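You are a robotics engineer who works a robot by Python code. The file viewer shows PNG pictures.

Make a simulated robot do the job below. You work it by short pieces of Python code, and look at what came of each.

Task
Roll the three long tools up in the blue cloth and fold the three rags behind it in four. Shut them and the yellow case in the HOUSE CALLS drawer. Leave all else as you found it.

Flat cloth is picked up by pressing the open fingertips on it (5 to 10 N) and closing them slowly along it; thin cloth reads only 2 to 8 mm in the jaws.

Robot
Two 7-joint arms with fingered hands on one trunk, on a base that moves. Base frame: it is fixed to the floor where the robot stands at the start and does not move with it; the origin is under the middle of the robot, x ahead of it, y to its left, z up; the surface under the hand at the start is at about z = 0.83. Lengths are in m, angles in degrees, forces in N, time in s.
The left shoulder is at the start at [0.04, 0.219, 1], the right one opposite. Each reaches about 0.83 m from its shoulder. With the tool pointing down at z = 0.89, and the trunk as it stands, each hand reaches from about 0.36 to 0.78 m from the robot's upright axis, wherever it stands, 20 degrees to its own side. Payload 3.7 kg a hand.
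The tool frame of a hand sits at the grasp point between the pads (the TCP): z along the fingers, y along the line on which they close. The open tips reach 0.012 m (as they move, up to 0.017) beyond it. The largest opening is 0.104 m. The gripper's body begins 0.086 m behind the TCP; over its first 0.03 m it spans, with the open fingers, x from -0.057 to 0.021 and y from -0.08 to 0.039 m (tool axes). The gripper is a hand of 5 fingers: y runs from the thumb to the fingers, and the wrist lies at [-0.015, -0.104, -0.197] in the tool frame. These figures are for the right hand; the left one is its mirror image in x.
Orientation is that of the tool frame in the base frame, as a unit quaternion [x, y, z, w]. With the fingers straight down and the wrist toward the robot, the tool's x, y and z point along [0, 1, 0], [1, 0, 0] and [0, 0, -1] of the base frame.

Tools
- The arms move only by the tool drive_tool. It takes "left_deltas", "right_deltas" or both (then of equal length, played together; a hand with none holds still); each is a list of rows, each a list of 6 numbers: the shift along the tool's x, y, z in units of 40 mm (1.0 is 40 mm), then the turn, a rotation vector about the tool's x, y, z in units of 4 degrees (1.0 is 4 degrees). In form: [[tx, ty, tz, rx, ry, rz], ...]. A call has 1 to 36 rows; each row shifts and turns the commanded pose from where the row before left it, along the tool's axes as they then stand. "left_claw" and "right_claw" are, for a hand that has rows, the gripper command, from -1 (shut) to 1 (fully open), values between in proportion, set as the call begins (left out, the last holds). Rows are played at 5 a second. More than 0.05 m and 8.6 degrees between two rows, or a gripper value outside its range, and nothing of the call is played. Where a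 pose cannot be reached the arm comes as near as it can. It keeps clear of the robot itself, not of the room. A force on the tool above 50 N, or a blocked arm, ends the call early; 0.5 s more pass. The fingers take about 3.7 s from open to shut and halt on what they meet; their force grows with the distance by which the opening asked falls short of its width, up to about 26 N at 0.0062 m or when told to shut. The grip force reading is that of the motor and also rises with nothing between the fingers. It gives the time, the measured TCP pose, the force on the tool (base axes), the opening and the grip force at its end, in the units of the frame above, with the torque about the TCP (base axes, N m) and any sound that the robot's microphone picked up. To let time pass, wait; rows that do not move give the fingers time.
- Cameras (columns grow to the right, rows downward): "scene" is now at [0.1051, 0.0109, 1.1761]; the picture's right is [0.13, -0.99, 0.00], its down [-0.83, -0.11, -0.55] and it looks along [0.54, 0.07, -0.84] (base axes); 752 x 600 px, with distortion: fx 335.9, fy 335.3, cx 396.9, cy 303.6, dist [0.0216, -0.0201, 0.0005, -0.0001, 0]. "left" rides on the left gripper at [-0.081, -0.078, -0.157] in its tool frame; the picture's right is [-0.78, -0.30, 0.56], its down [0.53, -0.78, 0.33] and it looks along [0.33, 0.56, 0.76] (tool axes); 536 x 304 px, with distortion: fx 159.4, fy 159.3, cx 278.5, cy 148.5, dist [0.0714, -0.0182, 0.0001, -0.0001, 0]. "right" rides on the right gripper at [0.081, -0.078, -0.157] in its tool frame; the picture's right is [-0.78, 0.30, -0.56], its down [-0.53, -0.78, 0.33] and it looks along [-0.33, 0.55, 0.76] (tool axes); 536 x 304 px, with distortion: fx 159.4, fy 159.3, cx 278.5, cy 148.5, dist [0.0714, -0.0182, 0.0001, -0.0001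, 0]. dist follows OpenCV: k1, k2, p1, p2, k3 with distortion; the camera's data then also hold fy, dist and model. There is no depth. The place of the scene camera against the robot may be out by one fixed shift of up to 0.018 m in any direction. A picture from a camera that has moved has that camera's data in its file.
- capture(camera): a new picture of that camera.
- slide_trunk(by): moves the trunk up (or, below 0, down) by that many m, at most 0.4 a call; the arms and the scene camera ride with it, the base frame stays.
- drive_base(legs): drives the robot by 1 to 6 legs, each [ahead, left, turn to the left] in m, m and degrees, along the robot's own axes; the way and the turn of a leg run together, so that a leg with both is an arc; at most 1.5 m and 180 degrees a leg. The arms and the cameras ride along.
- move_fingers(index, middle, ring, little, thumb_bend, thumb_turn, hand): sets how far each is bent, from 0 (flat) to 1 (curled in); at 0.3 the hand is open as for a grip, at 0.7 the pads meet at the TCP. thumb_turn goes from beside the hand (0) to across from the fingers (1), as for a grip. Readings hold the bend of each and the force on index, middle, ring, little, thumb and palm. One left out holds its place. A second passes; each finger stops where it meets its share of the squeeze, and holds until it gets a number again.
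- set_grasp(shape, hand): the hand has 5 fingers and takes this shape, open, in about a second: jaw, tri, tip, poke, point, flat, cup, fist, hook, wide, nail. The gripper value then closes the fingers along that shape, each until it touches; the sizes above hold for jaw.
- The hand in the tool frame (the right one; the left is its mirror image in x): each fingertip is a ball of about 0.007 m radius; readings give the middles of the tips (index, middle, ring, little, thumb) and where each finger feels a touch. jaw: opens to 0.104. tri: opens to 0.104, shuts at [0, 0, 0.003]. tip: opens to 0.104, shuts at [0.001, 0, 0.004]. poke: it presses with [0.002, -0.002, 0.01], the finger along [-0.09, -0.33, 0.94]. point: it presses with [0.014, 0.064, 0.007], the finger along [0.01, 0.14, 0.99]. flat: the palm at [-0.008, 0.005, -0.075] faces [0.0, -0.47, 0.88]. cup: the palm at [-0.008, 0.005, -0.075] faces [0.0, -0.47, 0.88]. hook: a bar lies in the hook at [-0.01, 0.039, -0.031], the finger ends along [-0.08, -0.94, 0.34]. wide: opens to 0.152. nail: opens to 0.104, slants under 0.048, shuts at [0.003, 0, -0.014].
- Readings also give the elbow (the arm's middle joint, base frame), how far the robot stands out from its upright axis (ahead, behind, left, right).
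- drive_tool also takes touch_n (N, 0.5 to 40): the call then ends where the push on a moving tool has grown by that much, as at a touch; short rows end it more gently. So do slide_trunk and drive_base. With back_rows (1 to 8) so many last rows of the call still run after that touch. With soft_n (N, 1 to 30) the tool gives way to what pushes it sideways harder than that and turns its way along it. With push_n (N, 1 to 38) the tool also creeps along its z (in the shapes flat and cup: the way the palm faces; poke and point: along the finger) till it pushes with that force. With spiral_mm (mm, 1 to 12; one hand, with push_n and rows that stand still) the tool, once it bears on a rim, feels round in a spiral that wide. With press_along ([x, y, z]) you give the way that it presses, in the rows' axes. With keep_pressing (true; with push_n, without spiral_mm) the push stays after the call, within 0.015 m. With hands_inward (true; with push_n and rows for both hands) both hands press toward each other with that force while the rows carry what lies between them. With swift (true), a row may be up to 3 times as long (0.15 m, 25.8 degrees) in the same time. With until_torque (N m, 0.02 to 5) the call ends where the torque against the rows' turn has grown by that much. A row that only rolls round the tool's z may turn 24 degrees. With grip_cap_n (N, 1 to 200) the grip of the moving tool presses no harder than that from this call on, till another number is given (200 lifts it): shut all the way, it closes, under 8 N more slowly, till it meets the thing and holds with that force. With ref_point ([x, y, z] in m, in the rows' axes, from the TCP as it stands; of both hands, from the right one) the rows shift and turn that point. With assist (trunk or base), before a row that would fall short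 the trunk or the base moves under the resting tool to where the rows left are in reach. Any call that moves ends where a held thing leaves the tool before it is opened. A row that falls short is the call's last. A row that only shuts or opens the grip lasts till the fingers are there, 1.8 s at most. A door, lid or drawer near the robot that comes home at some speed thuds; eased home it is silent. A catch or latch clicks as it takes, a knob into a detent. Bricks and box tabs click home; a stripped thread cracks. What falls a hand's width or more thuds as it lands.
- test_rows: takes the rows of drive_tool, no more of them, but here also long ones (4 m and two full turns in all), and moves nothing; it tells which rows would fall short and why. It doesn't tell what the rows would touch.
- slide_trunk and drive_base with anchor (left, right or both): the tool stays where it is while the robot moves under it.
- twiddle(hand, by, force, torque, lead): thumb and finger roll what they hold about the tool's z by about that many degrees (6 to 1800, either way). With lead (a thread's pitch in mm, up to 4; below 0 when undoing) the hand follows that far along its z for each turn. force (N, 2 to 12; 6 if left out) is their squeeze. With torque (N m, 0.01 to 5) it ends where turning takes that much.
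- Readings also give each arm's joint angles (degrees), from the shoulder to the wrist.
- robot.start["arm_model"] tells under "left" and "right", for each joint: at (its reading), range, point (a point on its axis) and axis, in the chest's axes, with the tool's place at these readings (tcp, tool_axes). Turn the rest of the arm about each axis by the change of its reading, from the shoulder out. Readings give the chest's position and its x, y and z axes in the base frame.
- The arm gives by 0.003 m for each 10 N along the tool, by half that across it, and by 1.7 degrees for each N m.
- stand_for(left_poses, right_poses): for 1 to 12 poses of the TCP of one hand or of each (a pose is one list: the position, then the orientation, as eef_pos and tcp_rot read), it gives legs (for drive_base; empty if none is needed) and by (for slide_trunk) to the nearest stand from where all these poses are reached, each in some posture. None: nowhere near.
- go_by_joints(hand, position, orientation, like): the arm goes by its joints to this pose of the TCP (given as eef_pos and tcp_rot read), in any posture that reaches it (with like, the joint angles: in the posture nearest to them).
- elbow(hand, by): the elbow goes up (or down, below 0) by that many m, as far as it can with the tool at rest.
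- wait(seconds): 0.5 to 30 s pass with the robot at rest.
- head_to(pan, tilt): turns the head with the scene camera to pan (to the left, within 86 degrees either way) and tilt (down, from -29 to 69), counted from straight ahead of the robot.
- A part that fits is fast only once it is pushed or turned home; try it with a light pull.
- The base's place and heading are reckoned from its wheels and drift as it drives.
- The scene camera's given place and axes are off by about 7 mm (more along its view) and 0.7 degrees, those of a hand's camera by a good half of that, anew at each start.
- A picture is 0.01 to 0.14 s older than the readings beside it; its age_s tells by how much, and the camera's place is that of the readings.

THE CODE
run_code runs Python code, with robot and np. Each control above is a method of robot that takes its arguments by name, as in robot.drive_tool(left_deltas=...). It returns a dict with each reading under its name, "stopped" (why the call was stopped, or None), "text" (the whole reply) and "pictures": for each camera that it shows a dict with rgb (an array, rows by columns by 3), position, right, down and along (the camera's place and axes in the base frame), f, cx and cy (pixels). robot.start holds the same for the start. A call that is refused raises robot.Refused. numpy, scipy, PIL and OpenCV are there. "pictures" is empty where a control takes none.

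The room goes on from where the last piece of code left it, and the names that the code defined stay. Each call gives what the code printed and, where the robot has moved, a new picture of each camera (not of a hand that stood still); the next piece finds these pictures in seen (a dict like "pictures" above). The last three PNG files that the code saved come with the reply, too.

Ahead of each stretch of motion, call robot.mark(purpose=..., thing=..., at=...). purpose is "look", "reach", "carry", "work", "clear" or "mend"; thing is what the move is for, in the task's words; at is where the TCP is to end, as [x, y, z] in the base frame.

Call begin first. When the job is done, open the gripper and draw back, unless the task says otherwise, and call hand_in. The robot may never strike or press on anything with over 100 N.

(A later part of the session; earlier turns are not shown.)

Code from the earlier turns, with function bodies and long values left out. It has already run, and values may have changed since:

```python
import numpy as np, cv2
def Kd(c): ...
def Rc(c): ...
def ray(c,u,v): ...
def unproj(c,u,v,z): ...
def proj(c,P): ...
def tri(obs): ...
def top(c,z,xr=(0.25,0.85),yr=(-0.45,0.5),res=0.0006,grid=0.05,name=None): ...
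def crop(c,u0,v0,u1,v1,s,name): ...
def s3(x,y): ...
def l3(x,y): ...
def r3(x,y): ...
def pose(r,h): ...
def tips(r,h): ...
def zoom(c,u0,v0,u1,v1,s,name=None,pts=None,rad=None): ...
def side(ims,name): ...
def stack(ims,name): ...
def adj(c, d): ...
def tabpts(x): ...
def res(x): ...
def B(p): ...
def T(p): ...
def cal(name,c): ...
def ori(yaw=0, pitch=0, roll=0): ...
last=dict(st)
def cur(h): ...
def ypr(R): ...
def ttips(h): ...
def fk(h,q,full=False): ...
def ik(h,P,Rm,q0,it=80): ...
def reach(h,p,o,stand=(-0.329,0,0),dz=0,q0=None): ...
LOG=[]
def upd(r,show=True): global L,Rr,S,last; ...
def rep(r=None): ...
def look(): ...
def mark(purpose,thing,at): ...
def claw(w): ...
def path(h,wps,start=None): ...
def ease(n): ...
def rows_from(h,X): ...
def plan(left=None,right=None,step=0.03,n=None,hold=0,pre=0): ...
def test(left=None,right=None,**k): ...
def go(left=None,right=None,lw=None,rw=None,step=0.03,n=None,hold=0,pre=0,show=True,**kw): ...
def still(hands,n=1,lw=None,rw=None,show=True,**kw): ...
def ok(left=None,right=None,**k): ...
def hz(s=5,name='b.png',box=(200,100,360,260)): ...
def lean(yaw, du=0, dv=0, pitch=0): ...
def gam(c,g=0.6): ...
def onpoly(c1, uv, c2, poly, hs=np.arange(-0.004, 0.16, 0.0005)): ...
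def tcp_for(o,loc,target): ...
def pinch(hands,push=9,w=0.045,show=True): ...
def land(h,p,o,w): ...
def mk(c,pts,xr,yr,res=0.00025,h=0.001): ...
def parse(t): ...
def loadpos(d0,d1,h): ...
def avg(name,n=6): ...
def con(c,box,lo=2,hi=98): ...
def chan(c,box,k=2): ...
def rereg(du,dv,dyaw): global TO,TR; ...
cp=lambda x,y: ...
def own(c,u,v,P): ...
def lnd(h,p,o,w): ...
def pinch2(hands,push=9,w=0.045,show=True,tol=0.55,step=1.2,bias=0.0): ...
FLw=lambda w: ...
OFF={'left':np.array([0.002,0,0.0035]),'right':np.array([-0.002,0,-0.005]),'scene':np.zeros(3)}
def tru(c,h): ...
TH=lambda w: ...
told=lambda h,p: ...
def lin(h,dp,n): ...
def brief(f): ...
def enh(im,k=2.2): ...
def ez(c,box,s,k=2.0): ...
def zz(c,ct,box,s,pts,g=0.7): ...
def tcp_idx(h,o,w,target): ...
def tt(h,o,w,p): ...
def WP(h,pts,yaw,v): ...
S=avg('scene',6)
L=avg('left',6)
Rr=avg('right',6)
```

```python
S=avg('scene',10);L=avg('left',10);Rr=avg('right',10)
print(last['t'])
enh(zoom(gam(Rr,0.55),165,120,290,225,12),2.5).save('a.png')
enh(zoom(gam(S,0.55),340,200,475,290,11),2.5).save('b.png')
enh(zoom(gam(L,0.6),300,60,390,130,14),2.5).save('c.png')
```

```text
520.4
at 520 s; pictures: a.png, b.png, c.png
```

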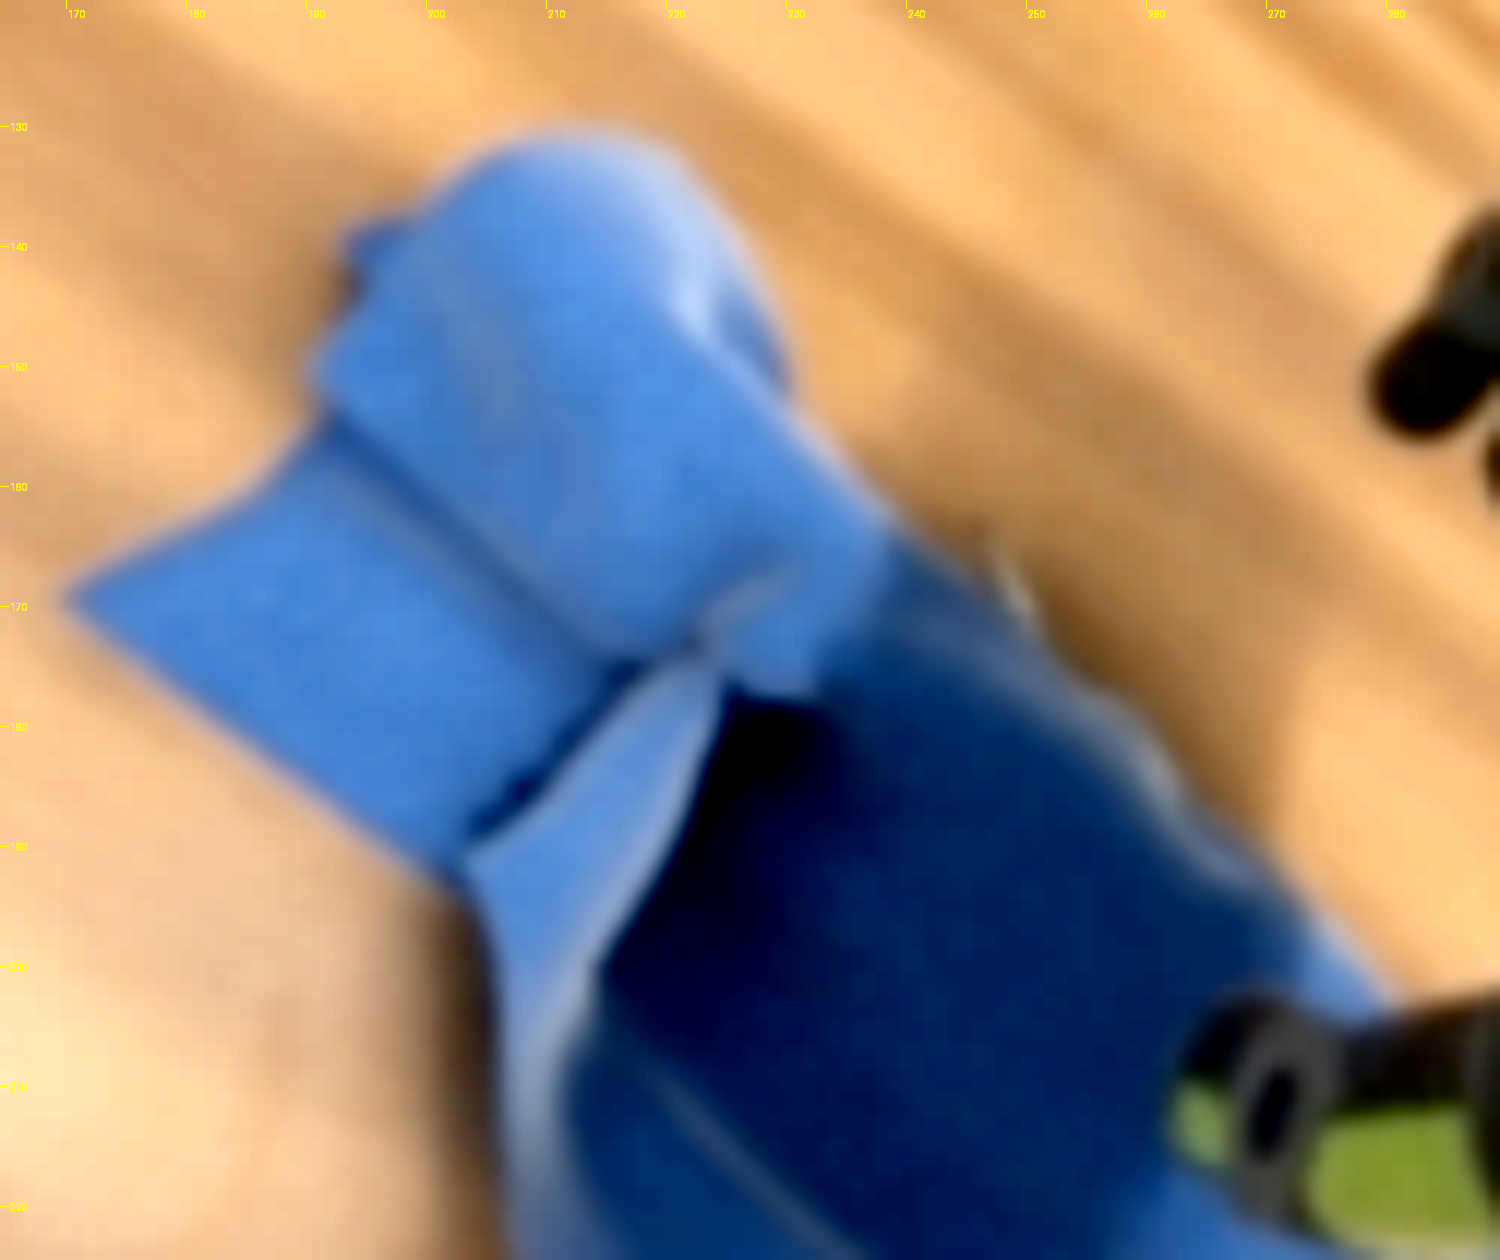

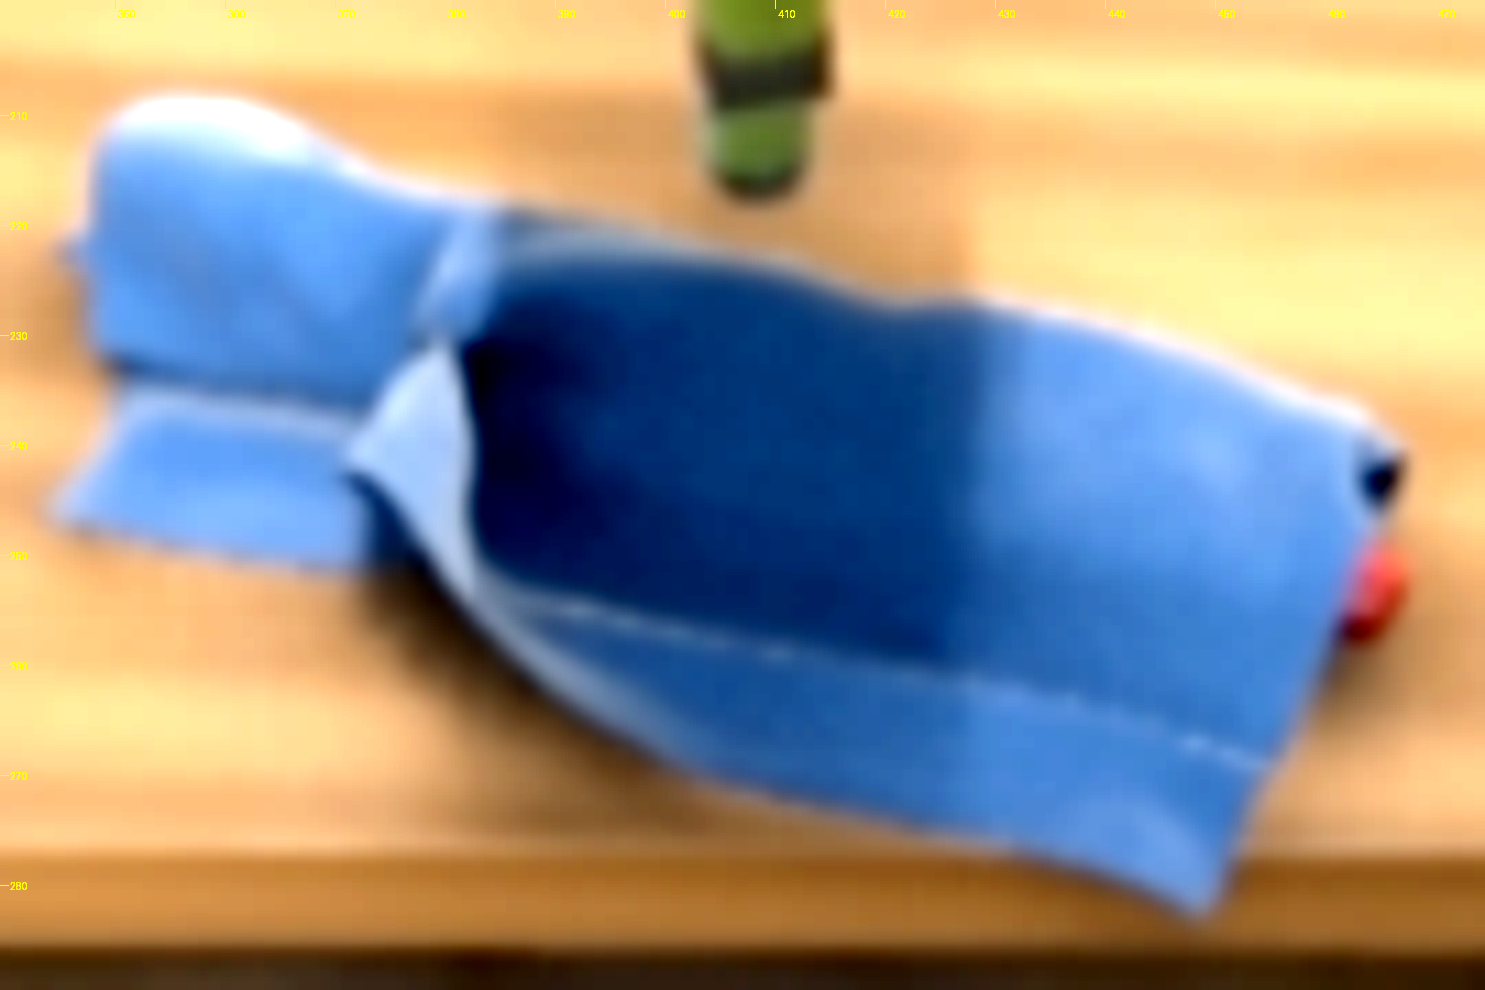

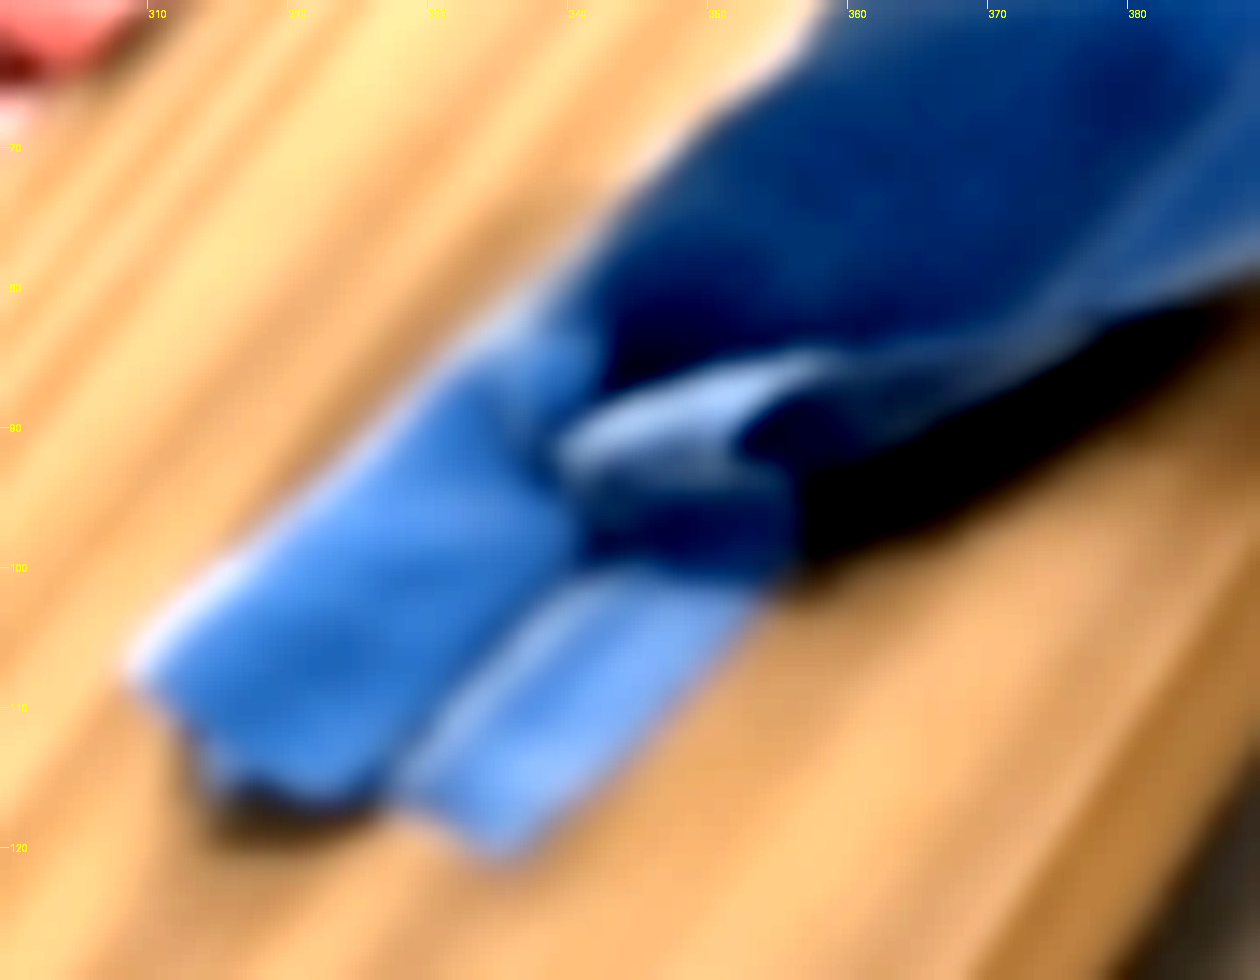

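```python
Lt=tru(L,'left');Rt=tru(Rr,'right')
P={'tail L corner':[(S,344.5,246.5),(Lt,335.5,121),(Rt,170,169.5)],
'tail R corner':[(S,449,283),(Lt,432,41),(Rt,257.5,279)],
'snag':[(S,379,230.5),(Rt,223.5,174)],
'pleat tip':[(S,371,241.5),(Rt,203,191.5)],
'red end':[(S,464.5,252.5),(Rt,289.5,243.5)],
'inner corner':[(S,345.5,222),(Rt,193,139.5)],
'bump':[(S,354,208.5),(Rt,212,131)],
}
for k,v in P.items(): print(k,tri(v))
for z in (0.003,0.008,0.013,0.018,0.025): print(z,unproj(Rt,246.3,163.5,z),unproj(Rt,251,172.5,z))
```

```text
tail L corner (array([0.0676, 0.0868, 0.0014]), [0.0014, 0.001, 0.0013])
tail R corner (array([-0.0129, -0.0913,  0.0012]), [0.0018, 0.002, 0.0025])
snag (array([0.0862, 0.025 , 0.0231]), [0.001, 0.001])
pleat tip (array([0.0499, 0.0376, 0.0316]), [0.0014, 0.0014])
red end (array([ 0.0399, -0.1217,  0.0165]), [0.0008, 0.0008])
inner corner (array([0.1122, 0.0863, 0.0196]), [0.0009, 0.0009])
bump (array([0.1338, 0.0718, 0.0322]), [0.0015, 0.0015])
0.003 [ 0.1318 -0.0037  0.003 ] [ 0.1209 -0.0185  0.003 ]
0.008 [ 0.1289 -0.0024  0.008 ] [ 0.1182 -0.0169  0.008 ]
0.013 [ 0.126  -0.0011  0.013 ] [ 0.1155 -0.0153  0.013 ]
0.018 [0.1231 0.0002 0.018 ] [ 0.1128 -0.0137  0.018 ]
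0.025 [0.1191 0.0021 0.025 ] [ 0.1091 -0.0115  0.025 ]
at 520 s; pictures: none, as the robot has not moved
```

```python
oL=(-28,32,0);oR=(22,32,0);w=0.055
pL=tt('left',oL,w,(0.083,0.073,0.022));pR=tt('right',oR,w,(0.009,-0.089,0.022))
Lw=[(pL+[-0.03,0.06,0.05],(-30,27,0)),(pL+[0,0,0.02],oL),(pL,oL)]
Rw=[(pR+[0.0,0.0,0.04],(15,24,0)),(pR,oR)]
print(pL,pR)
if ok(Lw,Rw):
    mark('mend','blue cloth',pL)
    go(Lw,Rw,lw=w,rw=w,step=0.022,hold=1,grip_cap_n=200)
    for h in ('left','right'): print(ttips(h)+OFF[h])
    S=avg('scene',4);L=avg('left',4);Rr=avg('right',4)
    side([ez(L,(230,60,470,260),4,1.5),ez(Rr,(100,60,320,260),4,1.5)],'b.png')
```

```text
[0.1058 0.0598 0.0396] [ 0.037  -0.0785  0.0481]
 t524.3 L [0.1055 0.0594 0.0398] [-28.   31.7  -0.1] F [0.3 0.4 0.3] w 0.0548 g 0.0 ff [0.0, 0.0, 0.0, 0.1, 0.0, 0.1] q [ 61  42 -72 108  17 -42  57]
 t524.3 R [ 0.0369 -0.0791  0.0472] [22.1 32.2  0. ] F [-0.2  0.2  0.5] w 0.0543 g 0.1 ff [0.0, 0.0, 0.0, 0.0, 0.0, 0.1] q [ 52  47 -68 126   8 -58  64]
   left joints allow a turn about the tool's z of : [30.0, -100.0]
   right joints allow a turn about the tool's z of : [70.0, -50.0]
[[0.1315 0.0398 0.0582]
 [0.142  0.0554 0.0584]
 [0.1462 0.0692 0.0613]
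 [0.15   0.0843 0.0731]
 [0.0819 0.0726 0.0217]]
[[ 0.0609 -0.0617  0.0566]
 [ 0.0675 -0.0768  0.0565]
 [ 0.0724 -0.0944  0.0614]
 [ 0.0746 -0.1096  0.0723]
 [ 0.0088 -0.0901  0.0215]]
at 524 s; pictures: scene, right, left, b.png
```

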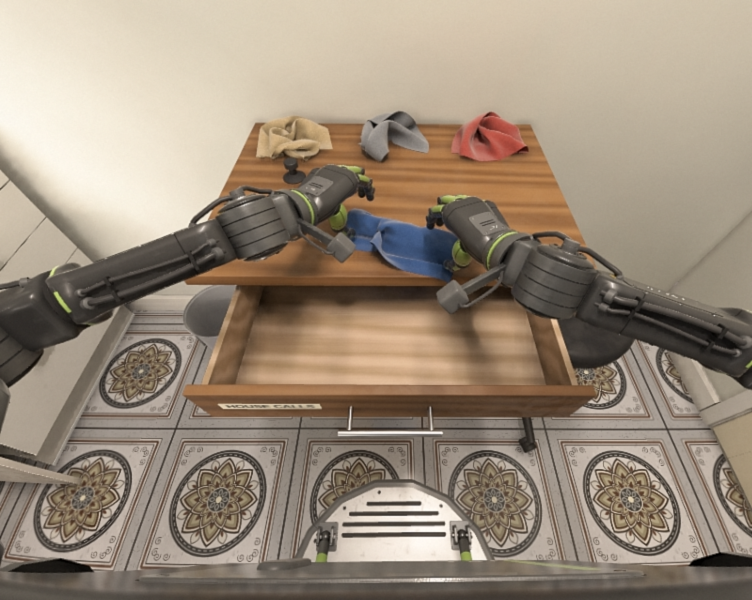

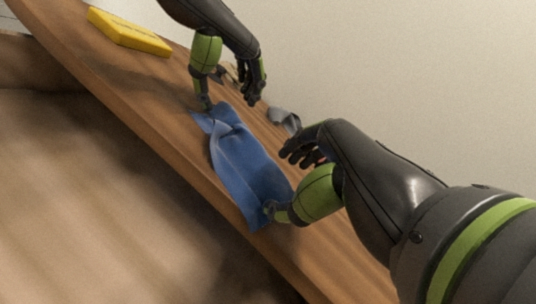

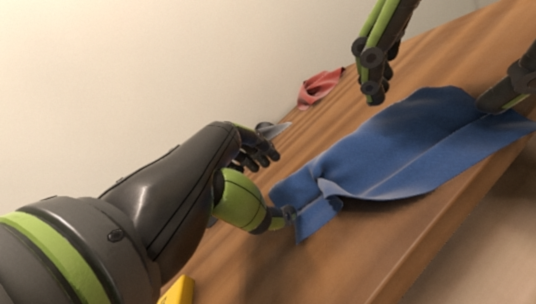

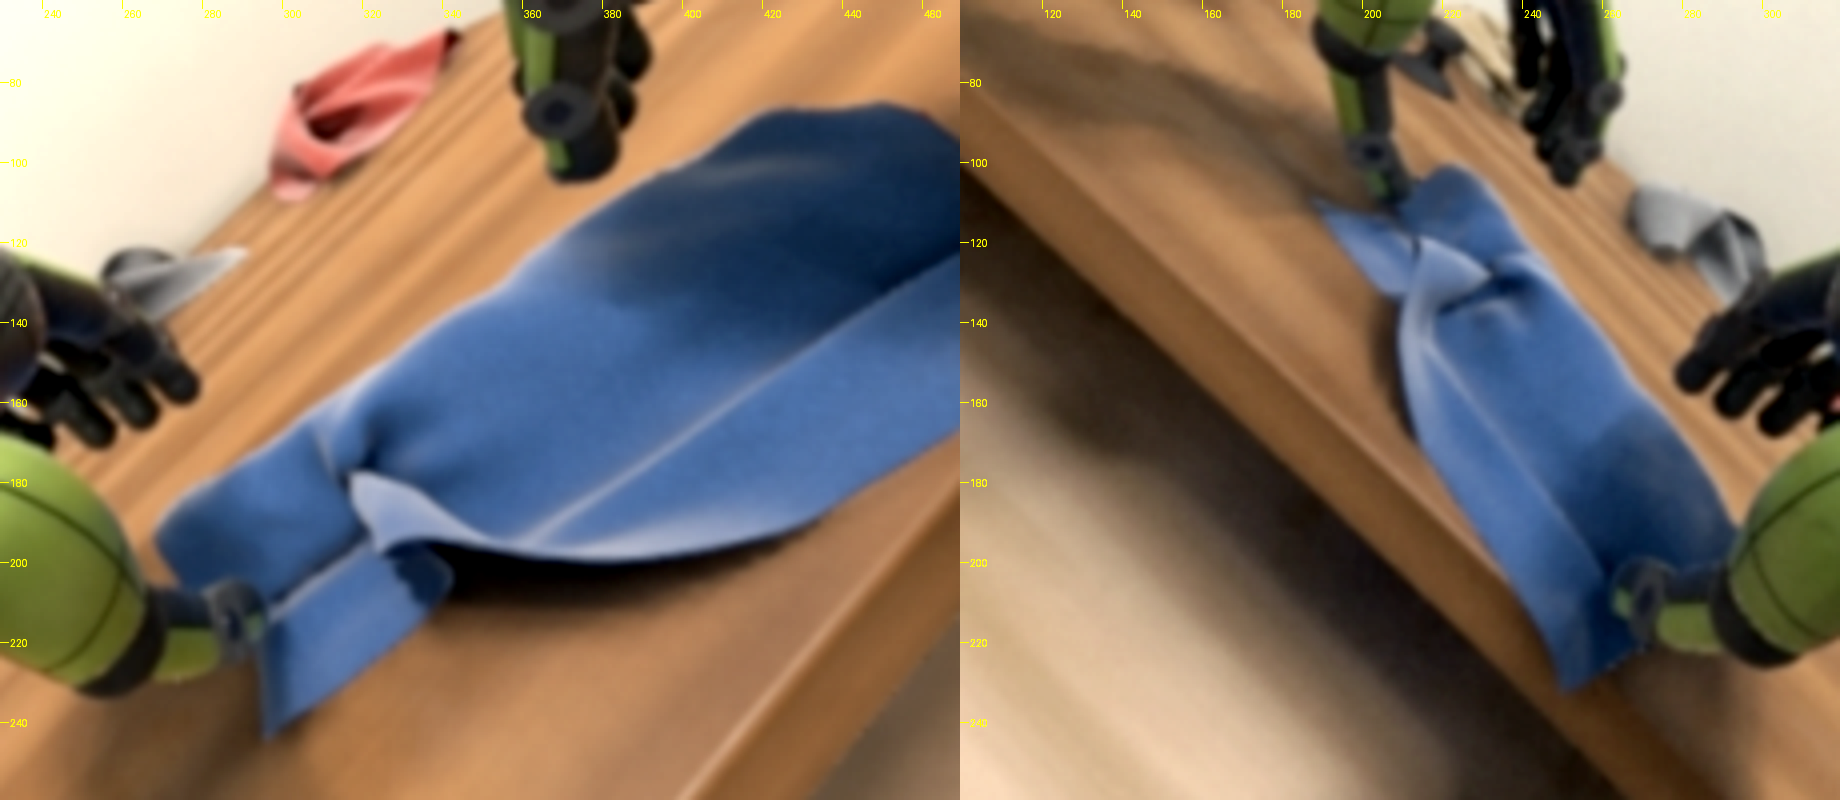

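```python
pL=tt('left',oL,w,(0.082,0.070,0.0095));pR=tt('right',oR,w,(0.009,-0.087,0.0095))
mark('mend','blue cloth',pL)
go([(pL,oL)],[(pR,oR)],step=0.006,show=False)
dn=[0,-np.sin(np.radians(32)),np.cos(np.radians(32))]
still(['left','right'],n=3,push_n=4,press_along=dn)
tl=ttips('left')[4]+OFF['left'];tr_=ttips('right')[4]+OFF['right'];print(tl,tr_)
oL2=(-20,32,0);oR2=(17,32,0)
Lw=[(tt('left',oL2,w,(0.05,0.107,tl[2]-0.001)),oL2)];Rw=[(tt('right',oR2,w,(0.006,-0.092,tr_[2]-0.001)),oR2)]
go(Lw,Rw,step=0.007,push_n=4,press_along=dn)
for h in ('left','right'): print((ttips(h)+OFF[h])[4])
S=avg('scene',4);L=avg('left',4);Rr=avg('right',4)
ez(S,(310,190,490,300),8,1.5).save('a.png')
side([ez(L,(250,40,520,250),4,1.5),ez(Rr,(120,60,310,250),4,1.5)],'b.png')
```

```text
t526.5 L [0.1048 0.0577 0.0254] [-28.1  31.7  -0.2] F [-0.9  0.7  3.9] w 0.0543 g 0.1 ff [0.1, 0.0, 0.0, 0.0, 3.5, 0.0] q [ 59  41 -72 107  15 -41  58]
 t526.5 R [ 0.0366 -0.0764  0.0341] [22.2 32.1  0.1] F [-1.1 -0.2  3.9] w 0.0537 g 0.2 ff [0.0, 0.0, 0.0, 0.0, 1.3, 0.0] q [ 51  46 -68 125   5 -57  64]
   left_mean force : [-0.41, 0.69, 2.59]
   left_touch : [None, None, None, None, [-0.0035, -0.0385, 0.0118]]
   right_mean force : [-0.72, -0.22, 2.55]
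   right_touch : [None, None, None, None, [0.0035, -0.0375, 0.0119]]
   left joints allow a turn about the tool's z of : [320.0, -120.0]
   right joints allow a turn about the tool's z of : [90.0, -50.0]
[0.0827 0.0712 0.0085] [ 0.0097 -0.0867  0.0088]
 t529.2 L [0.0747 0.0959 0.027 ] [-19.9  32.3   0.1] F [ 1.  -1.1  5.3] w 0.0559 g 0.1 ff [0.0, 0.0, 0.0, 0.0, 4.5, 0.1] q [ 52  46 -68 118   6 -52  64]
 t529.2 R [ 0.0358 -0.0837  0.0347] [16.7 31.9  0.3] F [0.3 1.  4.2] w 0.0554 g 0.1 ff [0.1, 0.0, 0.0, 0.0, 1.6, 0.1] q [ 49  44 -67 126   2 -64  67]
   left_touch : [None, None, None, None, [-0.004, -0.0395, 0.0114]]
   right_touch : [None, None, None, None, [0.0034, -0.0404, 0.0114]]
   left joints allow a turn about the tool's z of : [50.0, -100.0]
   right joints allow a turn about the tool's z of : [90.0, -60.0]
[0.0501 0.1065 0.0084]
[ 0.0056 -0.0913  0.0084]
at 530 s; pictures: scene, right, left, a.png, b.png
```

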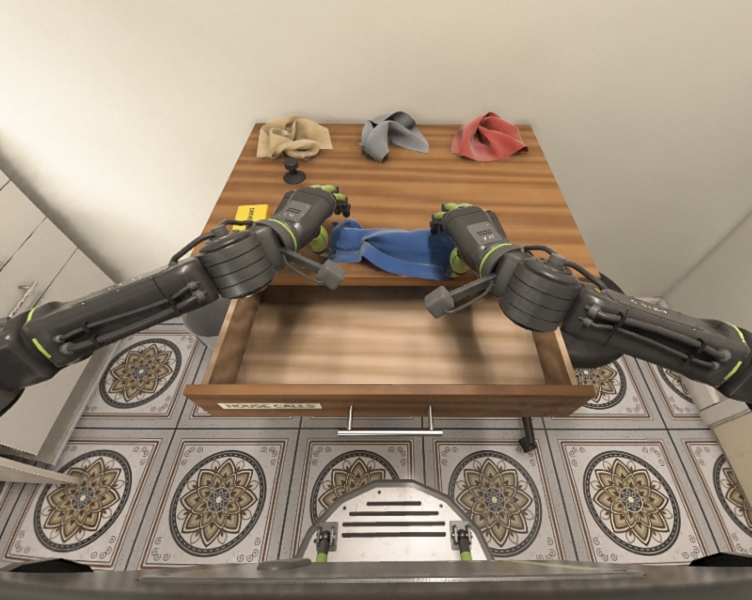

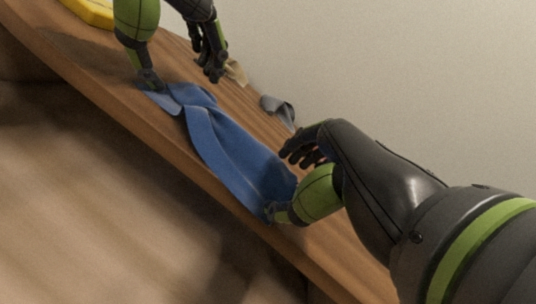

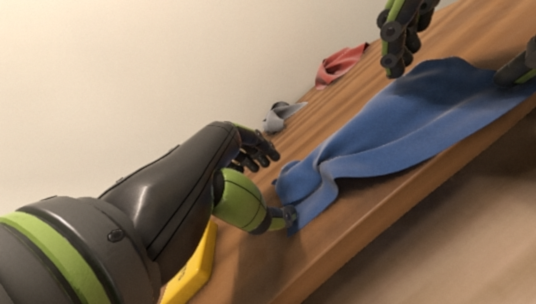

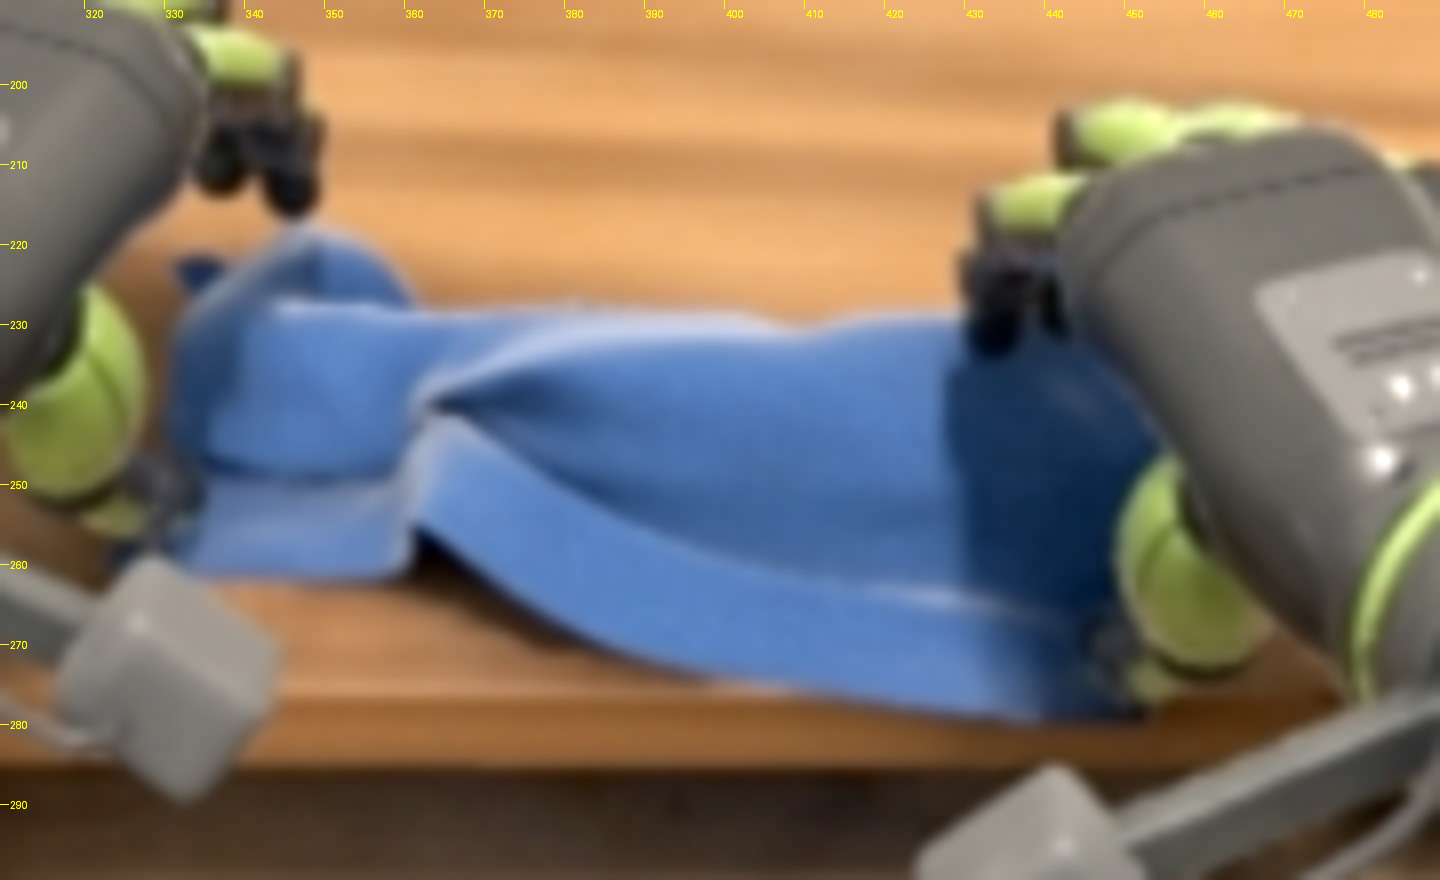

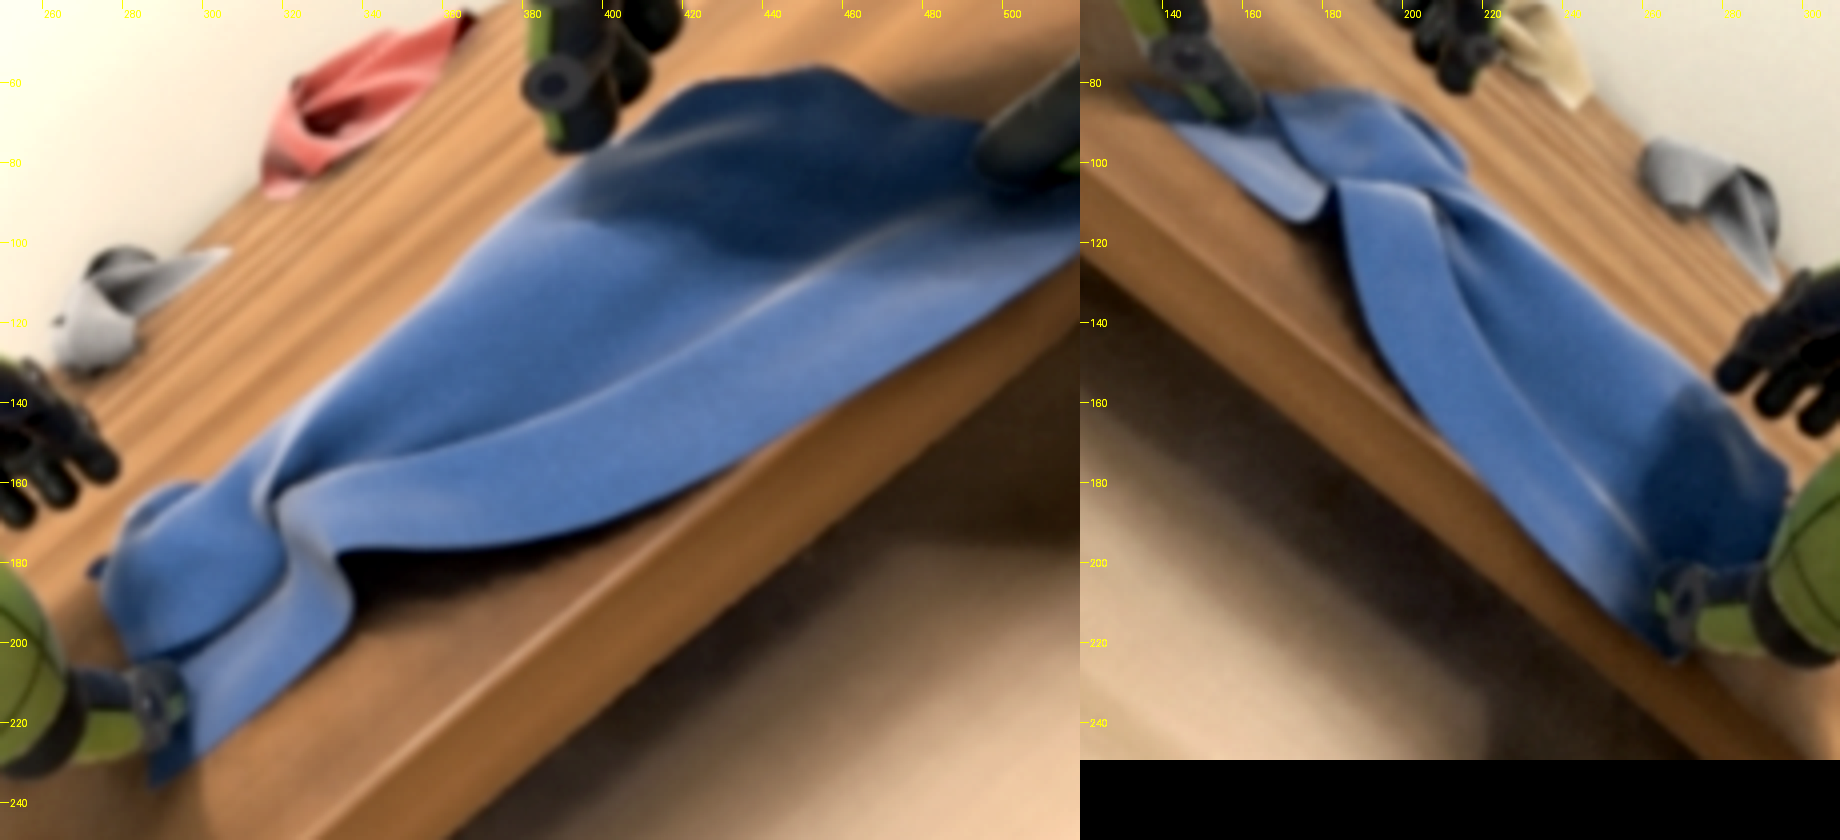

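```python
oL2=(-10,32,0);oR2=(10,32,0)
Lw=[(tt('left',(-15,32,0),w,(0.03,0.118,0.008)),(-15,32,0)),(tt('left',oL2,w,(0.005,0.124,0.008)),oL2)];Rw=[(tt('right',oR2,w,(0.004,-0.093,0.008)),oR2)]
mark('mend','blue cloth',Lw[-1][0])
go(Lw,Rw,step=0.007,push_n=4,press_along=dn)
for h in ('left','right'): print((ttips(h)+OFF[h])[4])
S=avg('scene',4);L=avg('left',4);Rr=avg('right',4)
ez(S,(310,190,490,300),8,1.5).save('a.png')
side([ez(L,(250,20,520,250),4,1.5),ez(Rr,(100,40,310,250),4,1.5)],'b.png')
```

```text
t532.3 L [0.0312 0.1199 0.0277] [-9.8 32.1  0. ] F [1.3 0.  4.4] w 0.0562 g 0.1 ff [0.1, 0.0, 0.0, 0.0, 3.2, 0.0] q [ 46  47 -66 128  -2 -68  71]
 t532.3 R [ 0.0333 -0.0878  0.0343] [10.2 31.8 -0.5] F [0.4 0.4 3.7] w 0.0551 g 0.1 ff [0.0, 0.1, 0.0, 0.0, 1.5, 0.0] q [ 48  41 -67 127  -2 -74  68]
   left_touch : [None, None, None, None, [-0.004, -0.0393, 0.0126]]
   right_touch : [None, None, None, None, [0.0044, -0.0399, 0.0124]]
   left joints allow a turn about the tool's z of : [70.0, -90.0]
   right joints allow a turn about the tool's z of : [80.0, -70.0]
[0.0058 0.124  0.009 ]
[ 0.0036 -0.0927  0.0083]
at 533 s; pictures: scene, right, left, a.png, b.png
```

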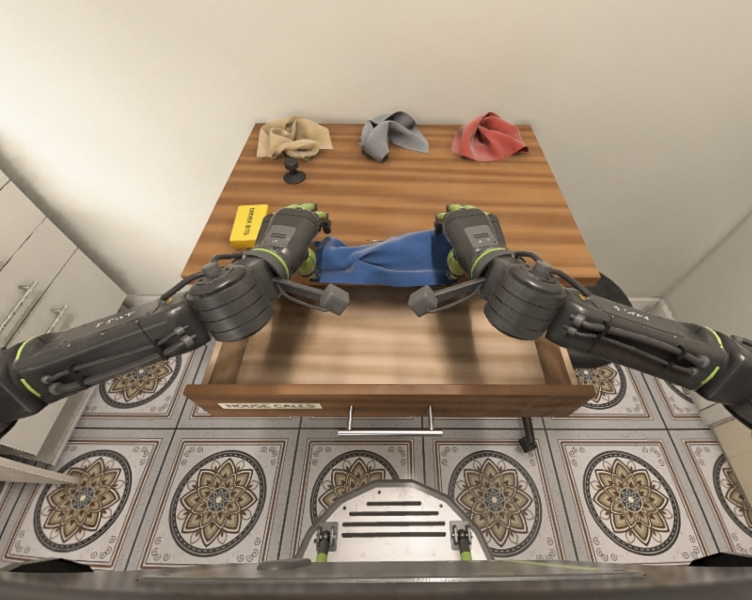

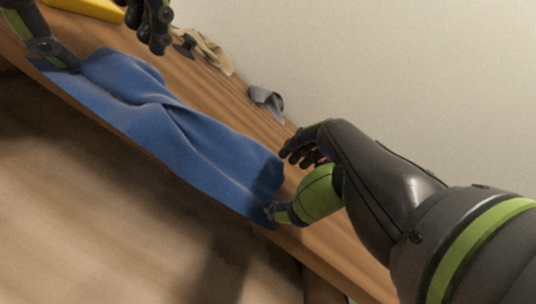

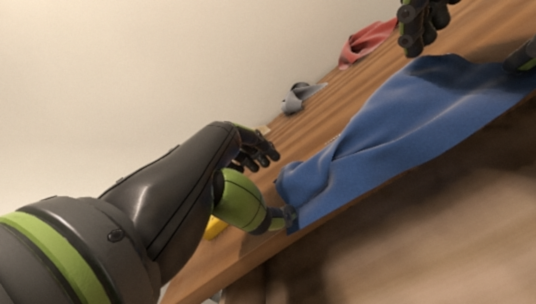

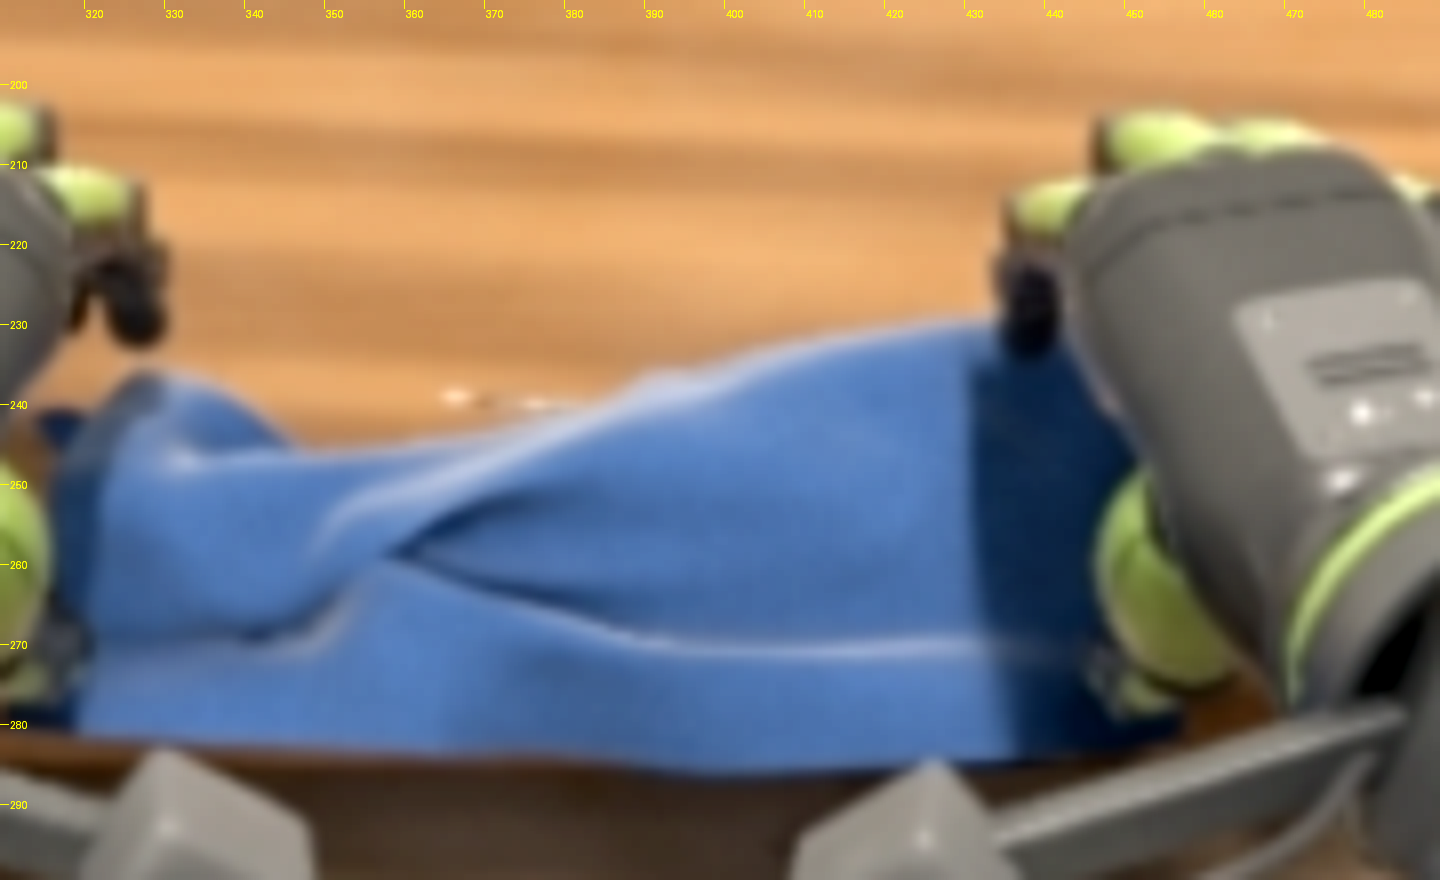

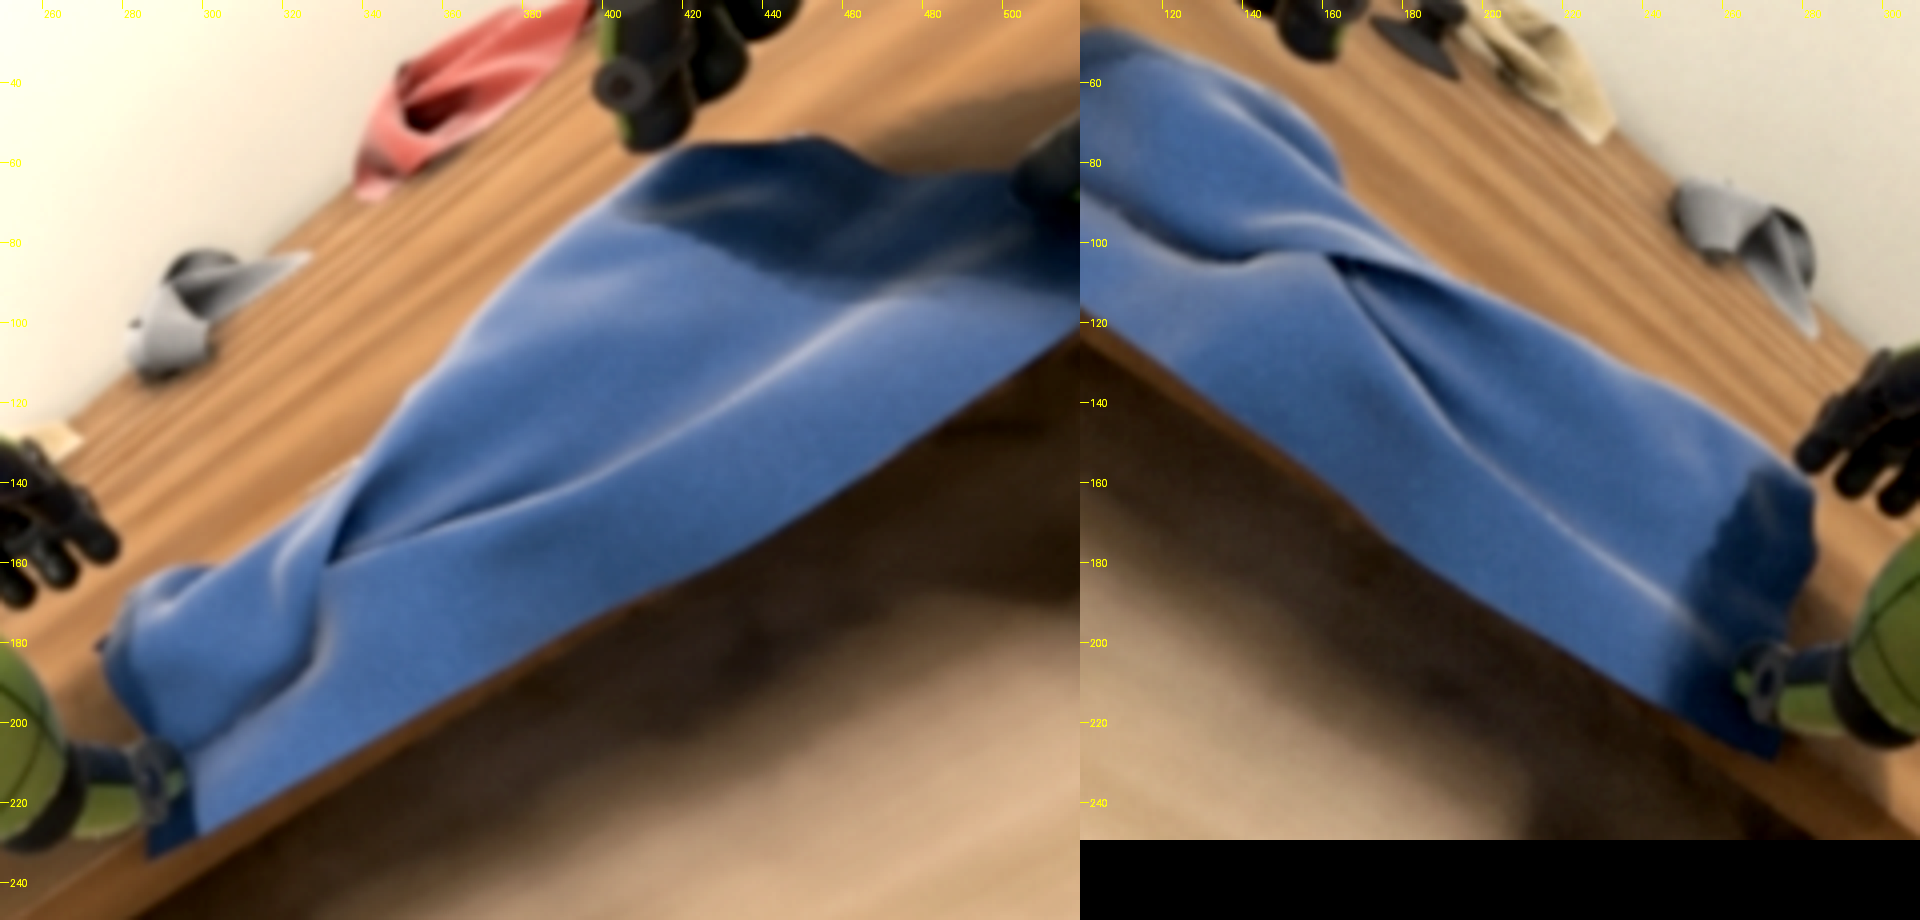

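```python
oL=(-8,46,0);oR=(8,46,0);w=0.045
def thumbs(pts,vL,vR,oL,oR,w):
    return [(tt('left',oL,w,(u,vL,z)),oL) for u,z in pts],[(tt('right',oR,w,(u,vR,z)),oR) for u,z in pts]
a,b=thumbs([(0.003,0.019)],0.124,-0.093,(-10,34,0),(10,34,0),0.055)
c,d=thumbs([(-0.022,0.020),(-0.034,0.004),(-0.03,-0.016)],0.126,-0.095,oL,oR,w)
if ok(a+c,b+d):
    mark('mend','blue cloth',c[-1][0])
    go(a+c,b+d,lw=w,rw=w,step=0.01,hold=1)
    for h in ('left','right'): print((ttips(h)+OFF[h])[[0,4]])
    S=avg('scene',4);L=avg('left',4);Rr=avg('right',4)
    ez(S,(290,200,490,310),7,1.5).save('a.png')
    side([ez(L,(250,20,520,250),3,1.5),ez(Rr,(40,20,310,250),3,1.5)],'b.png')
```

```text
t539.2 L [-0.0145  0.1235  0.0018] [-8.1 45.5  0.1] F [0.4 0.5 0.5] w 0.0437 g 0.1 ff [0.1, 0.0, 0.0, 0.0, 0.1, 0.0] q [ 30  49 -70 132 -37 -67  84]
 t539.2 R [-0.0099 -0.0929  0.012 ] [ 8.  46.1  0.1] F [-0.4  0.   0.5] w 0.0443 g 0.0 ff [0.0, 0.0, 0.1, 0.0, 0.1, 0.1] q [ 34  43 -73 131 -36 -72  81]
   left joints allow a turn about the tool's z of : [100.0, -110.0]
   right joints allow a turn about the tool's z of : [100.0, -110.0]
[[ 0.0098  0.1147  0.0235]
 [-0.0318  0.1265 -0.0192]]
[[ 0.01   -0.0834  0.0249]
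 [-0.0304 -0.0951 -0.0166]]
at 539 s; pictures: scene, right, left, a.png, b.png
```

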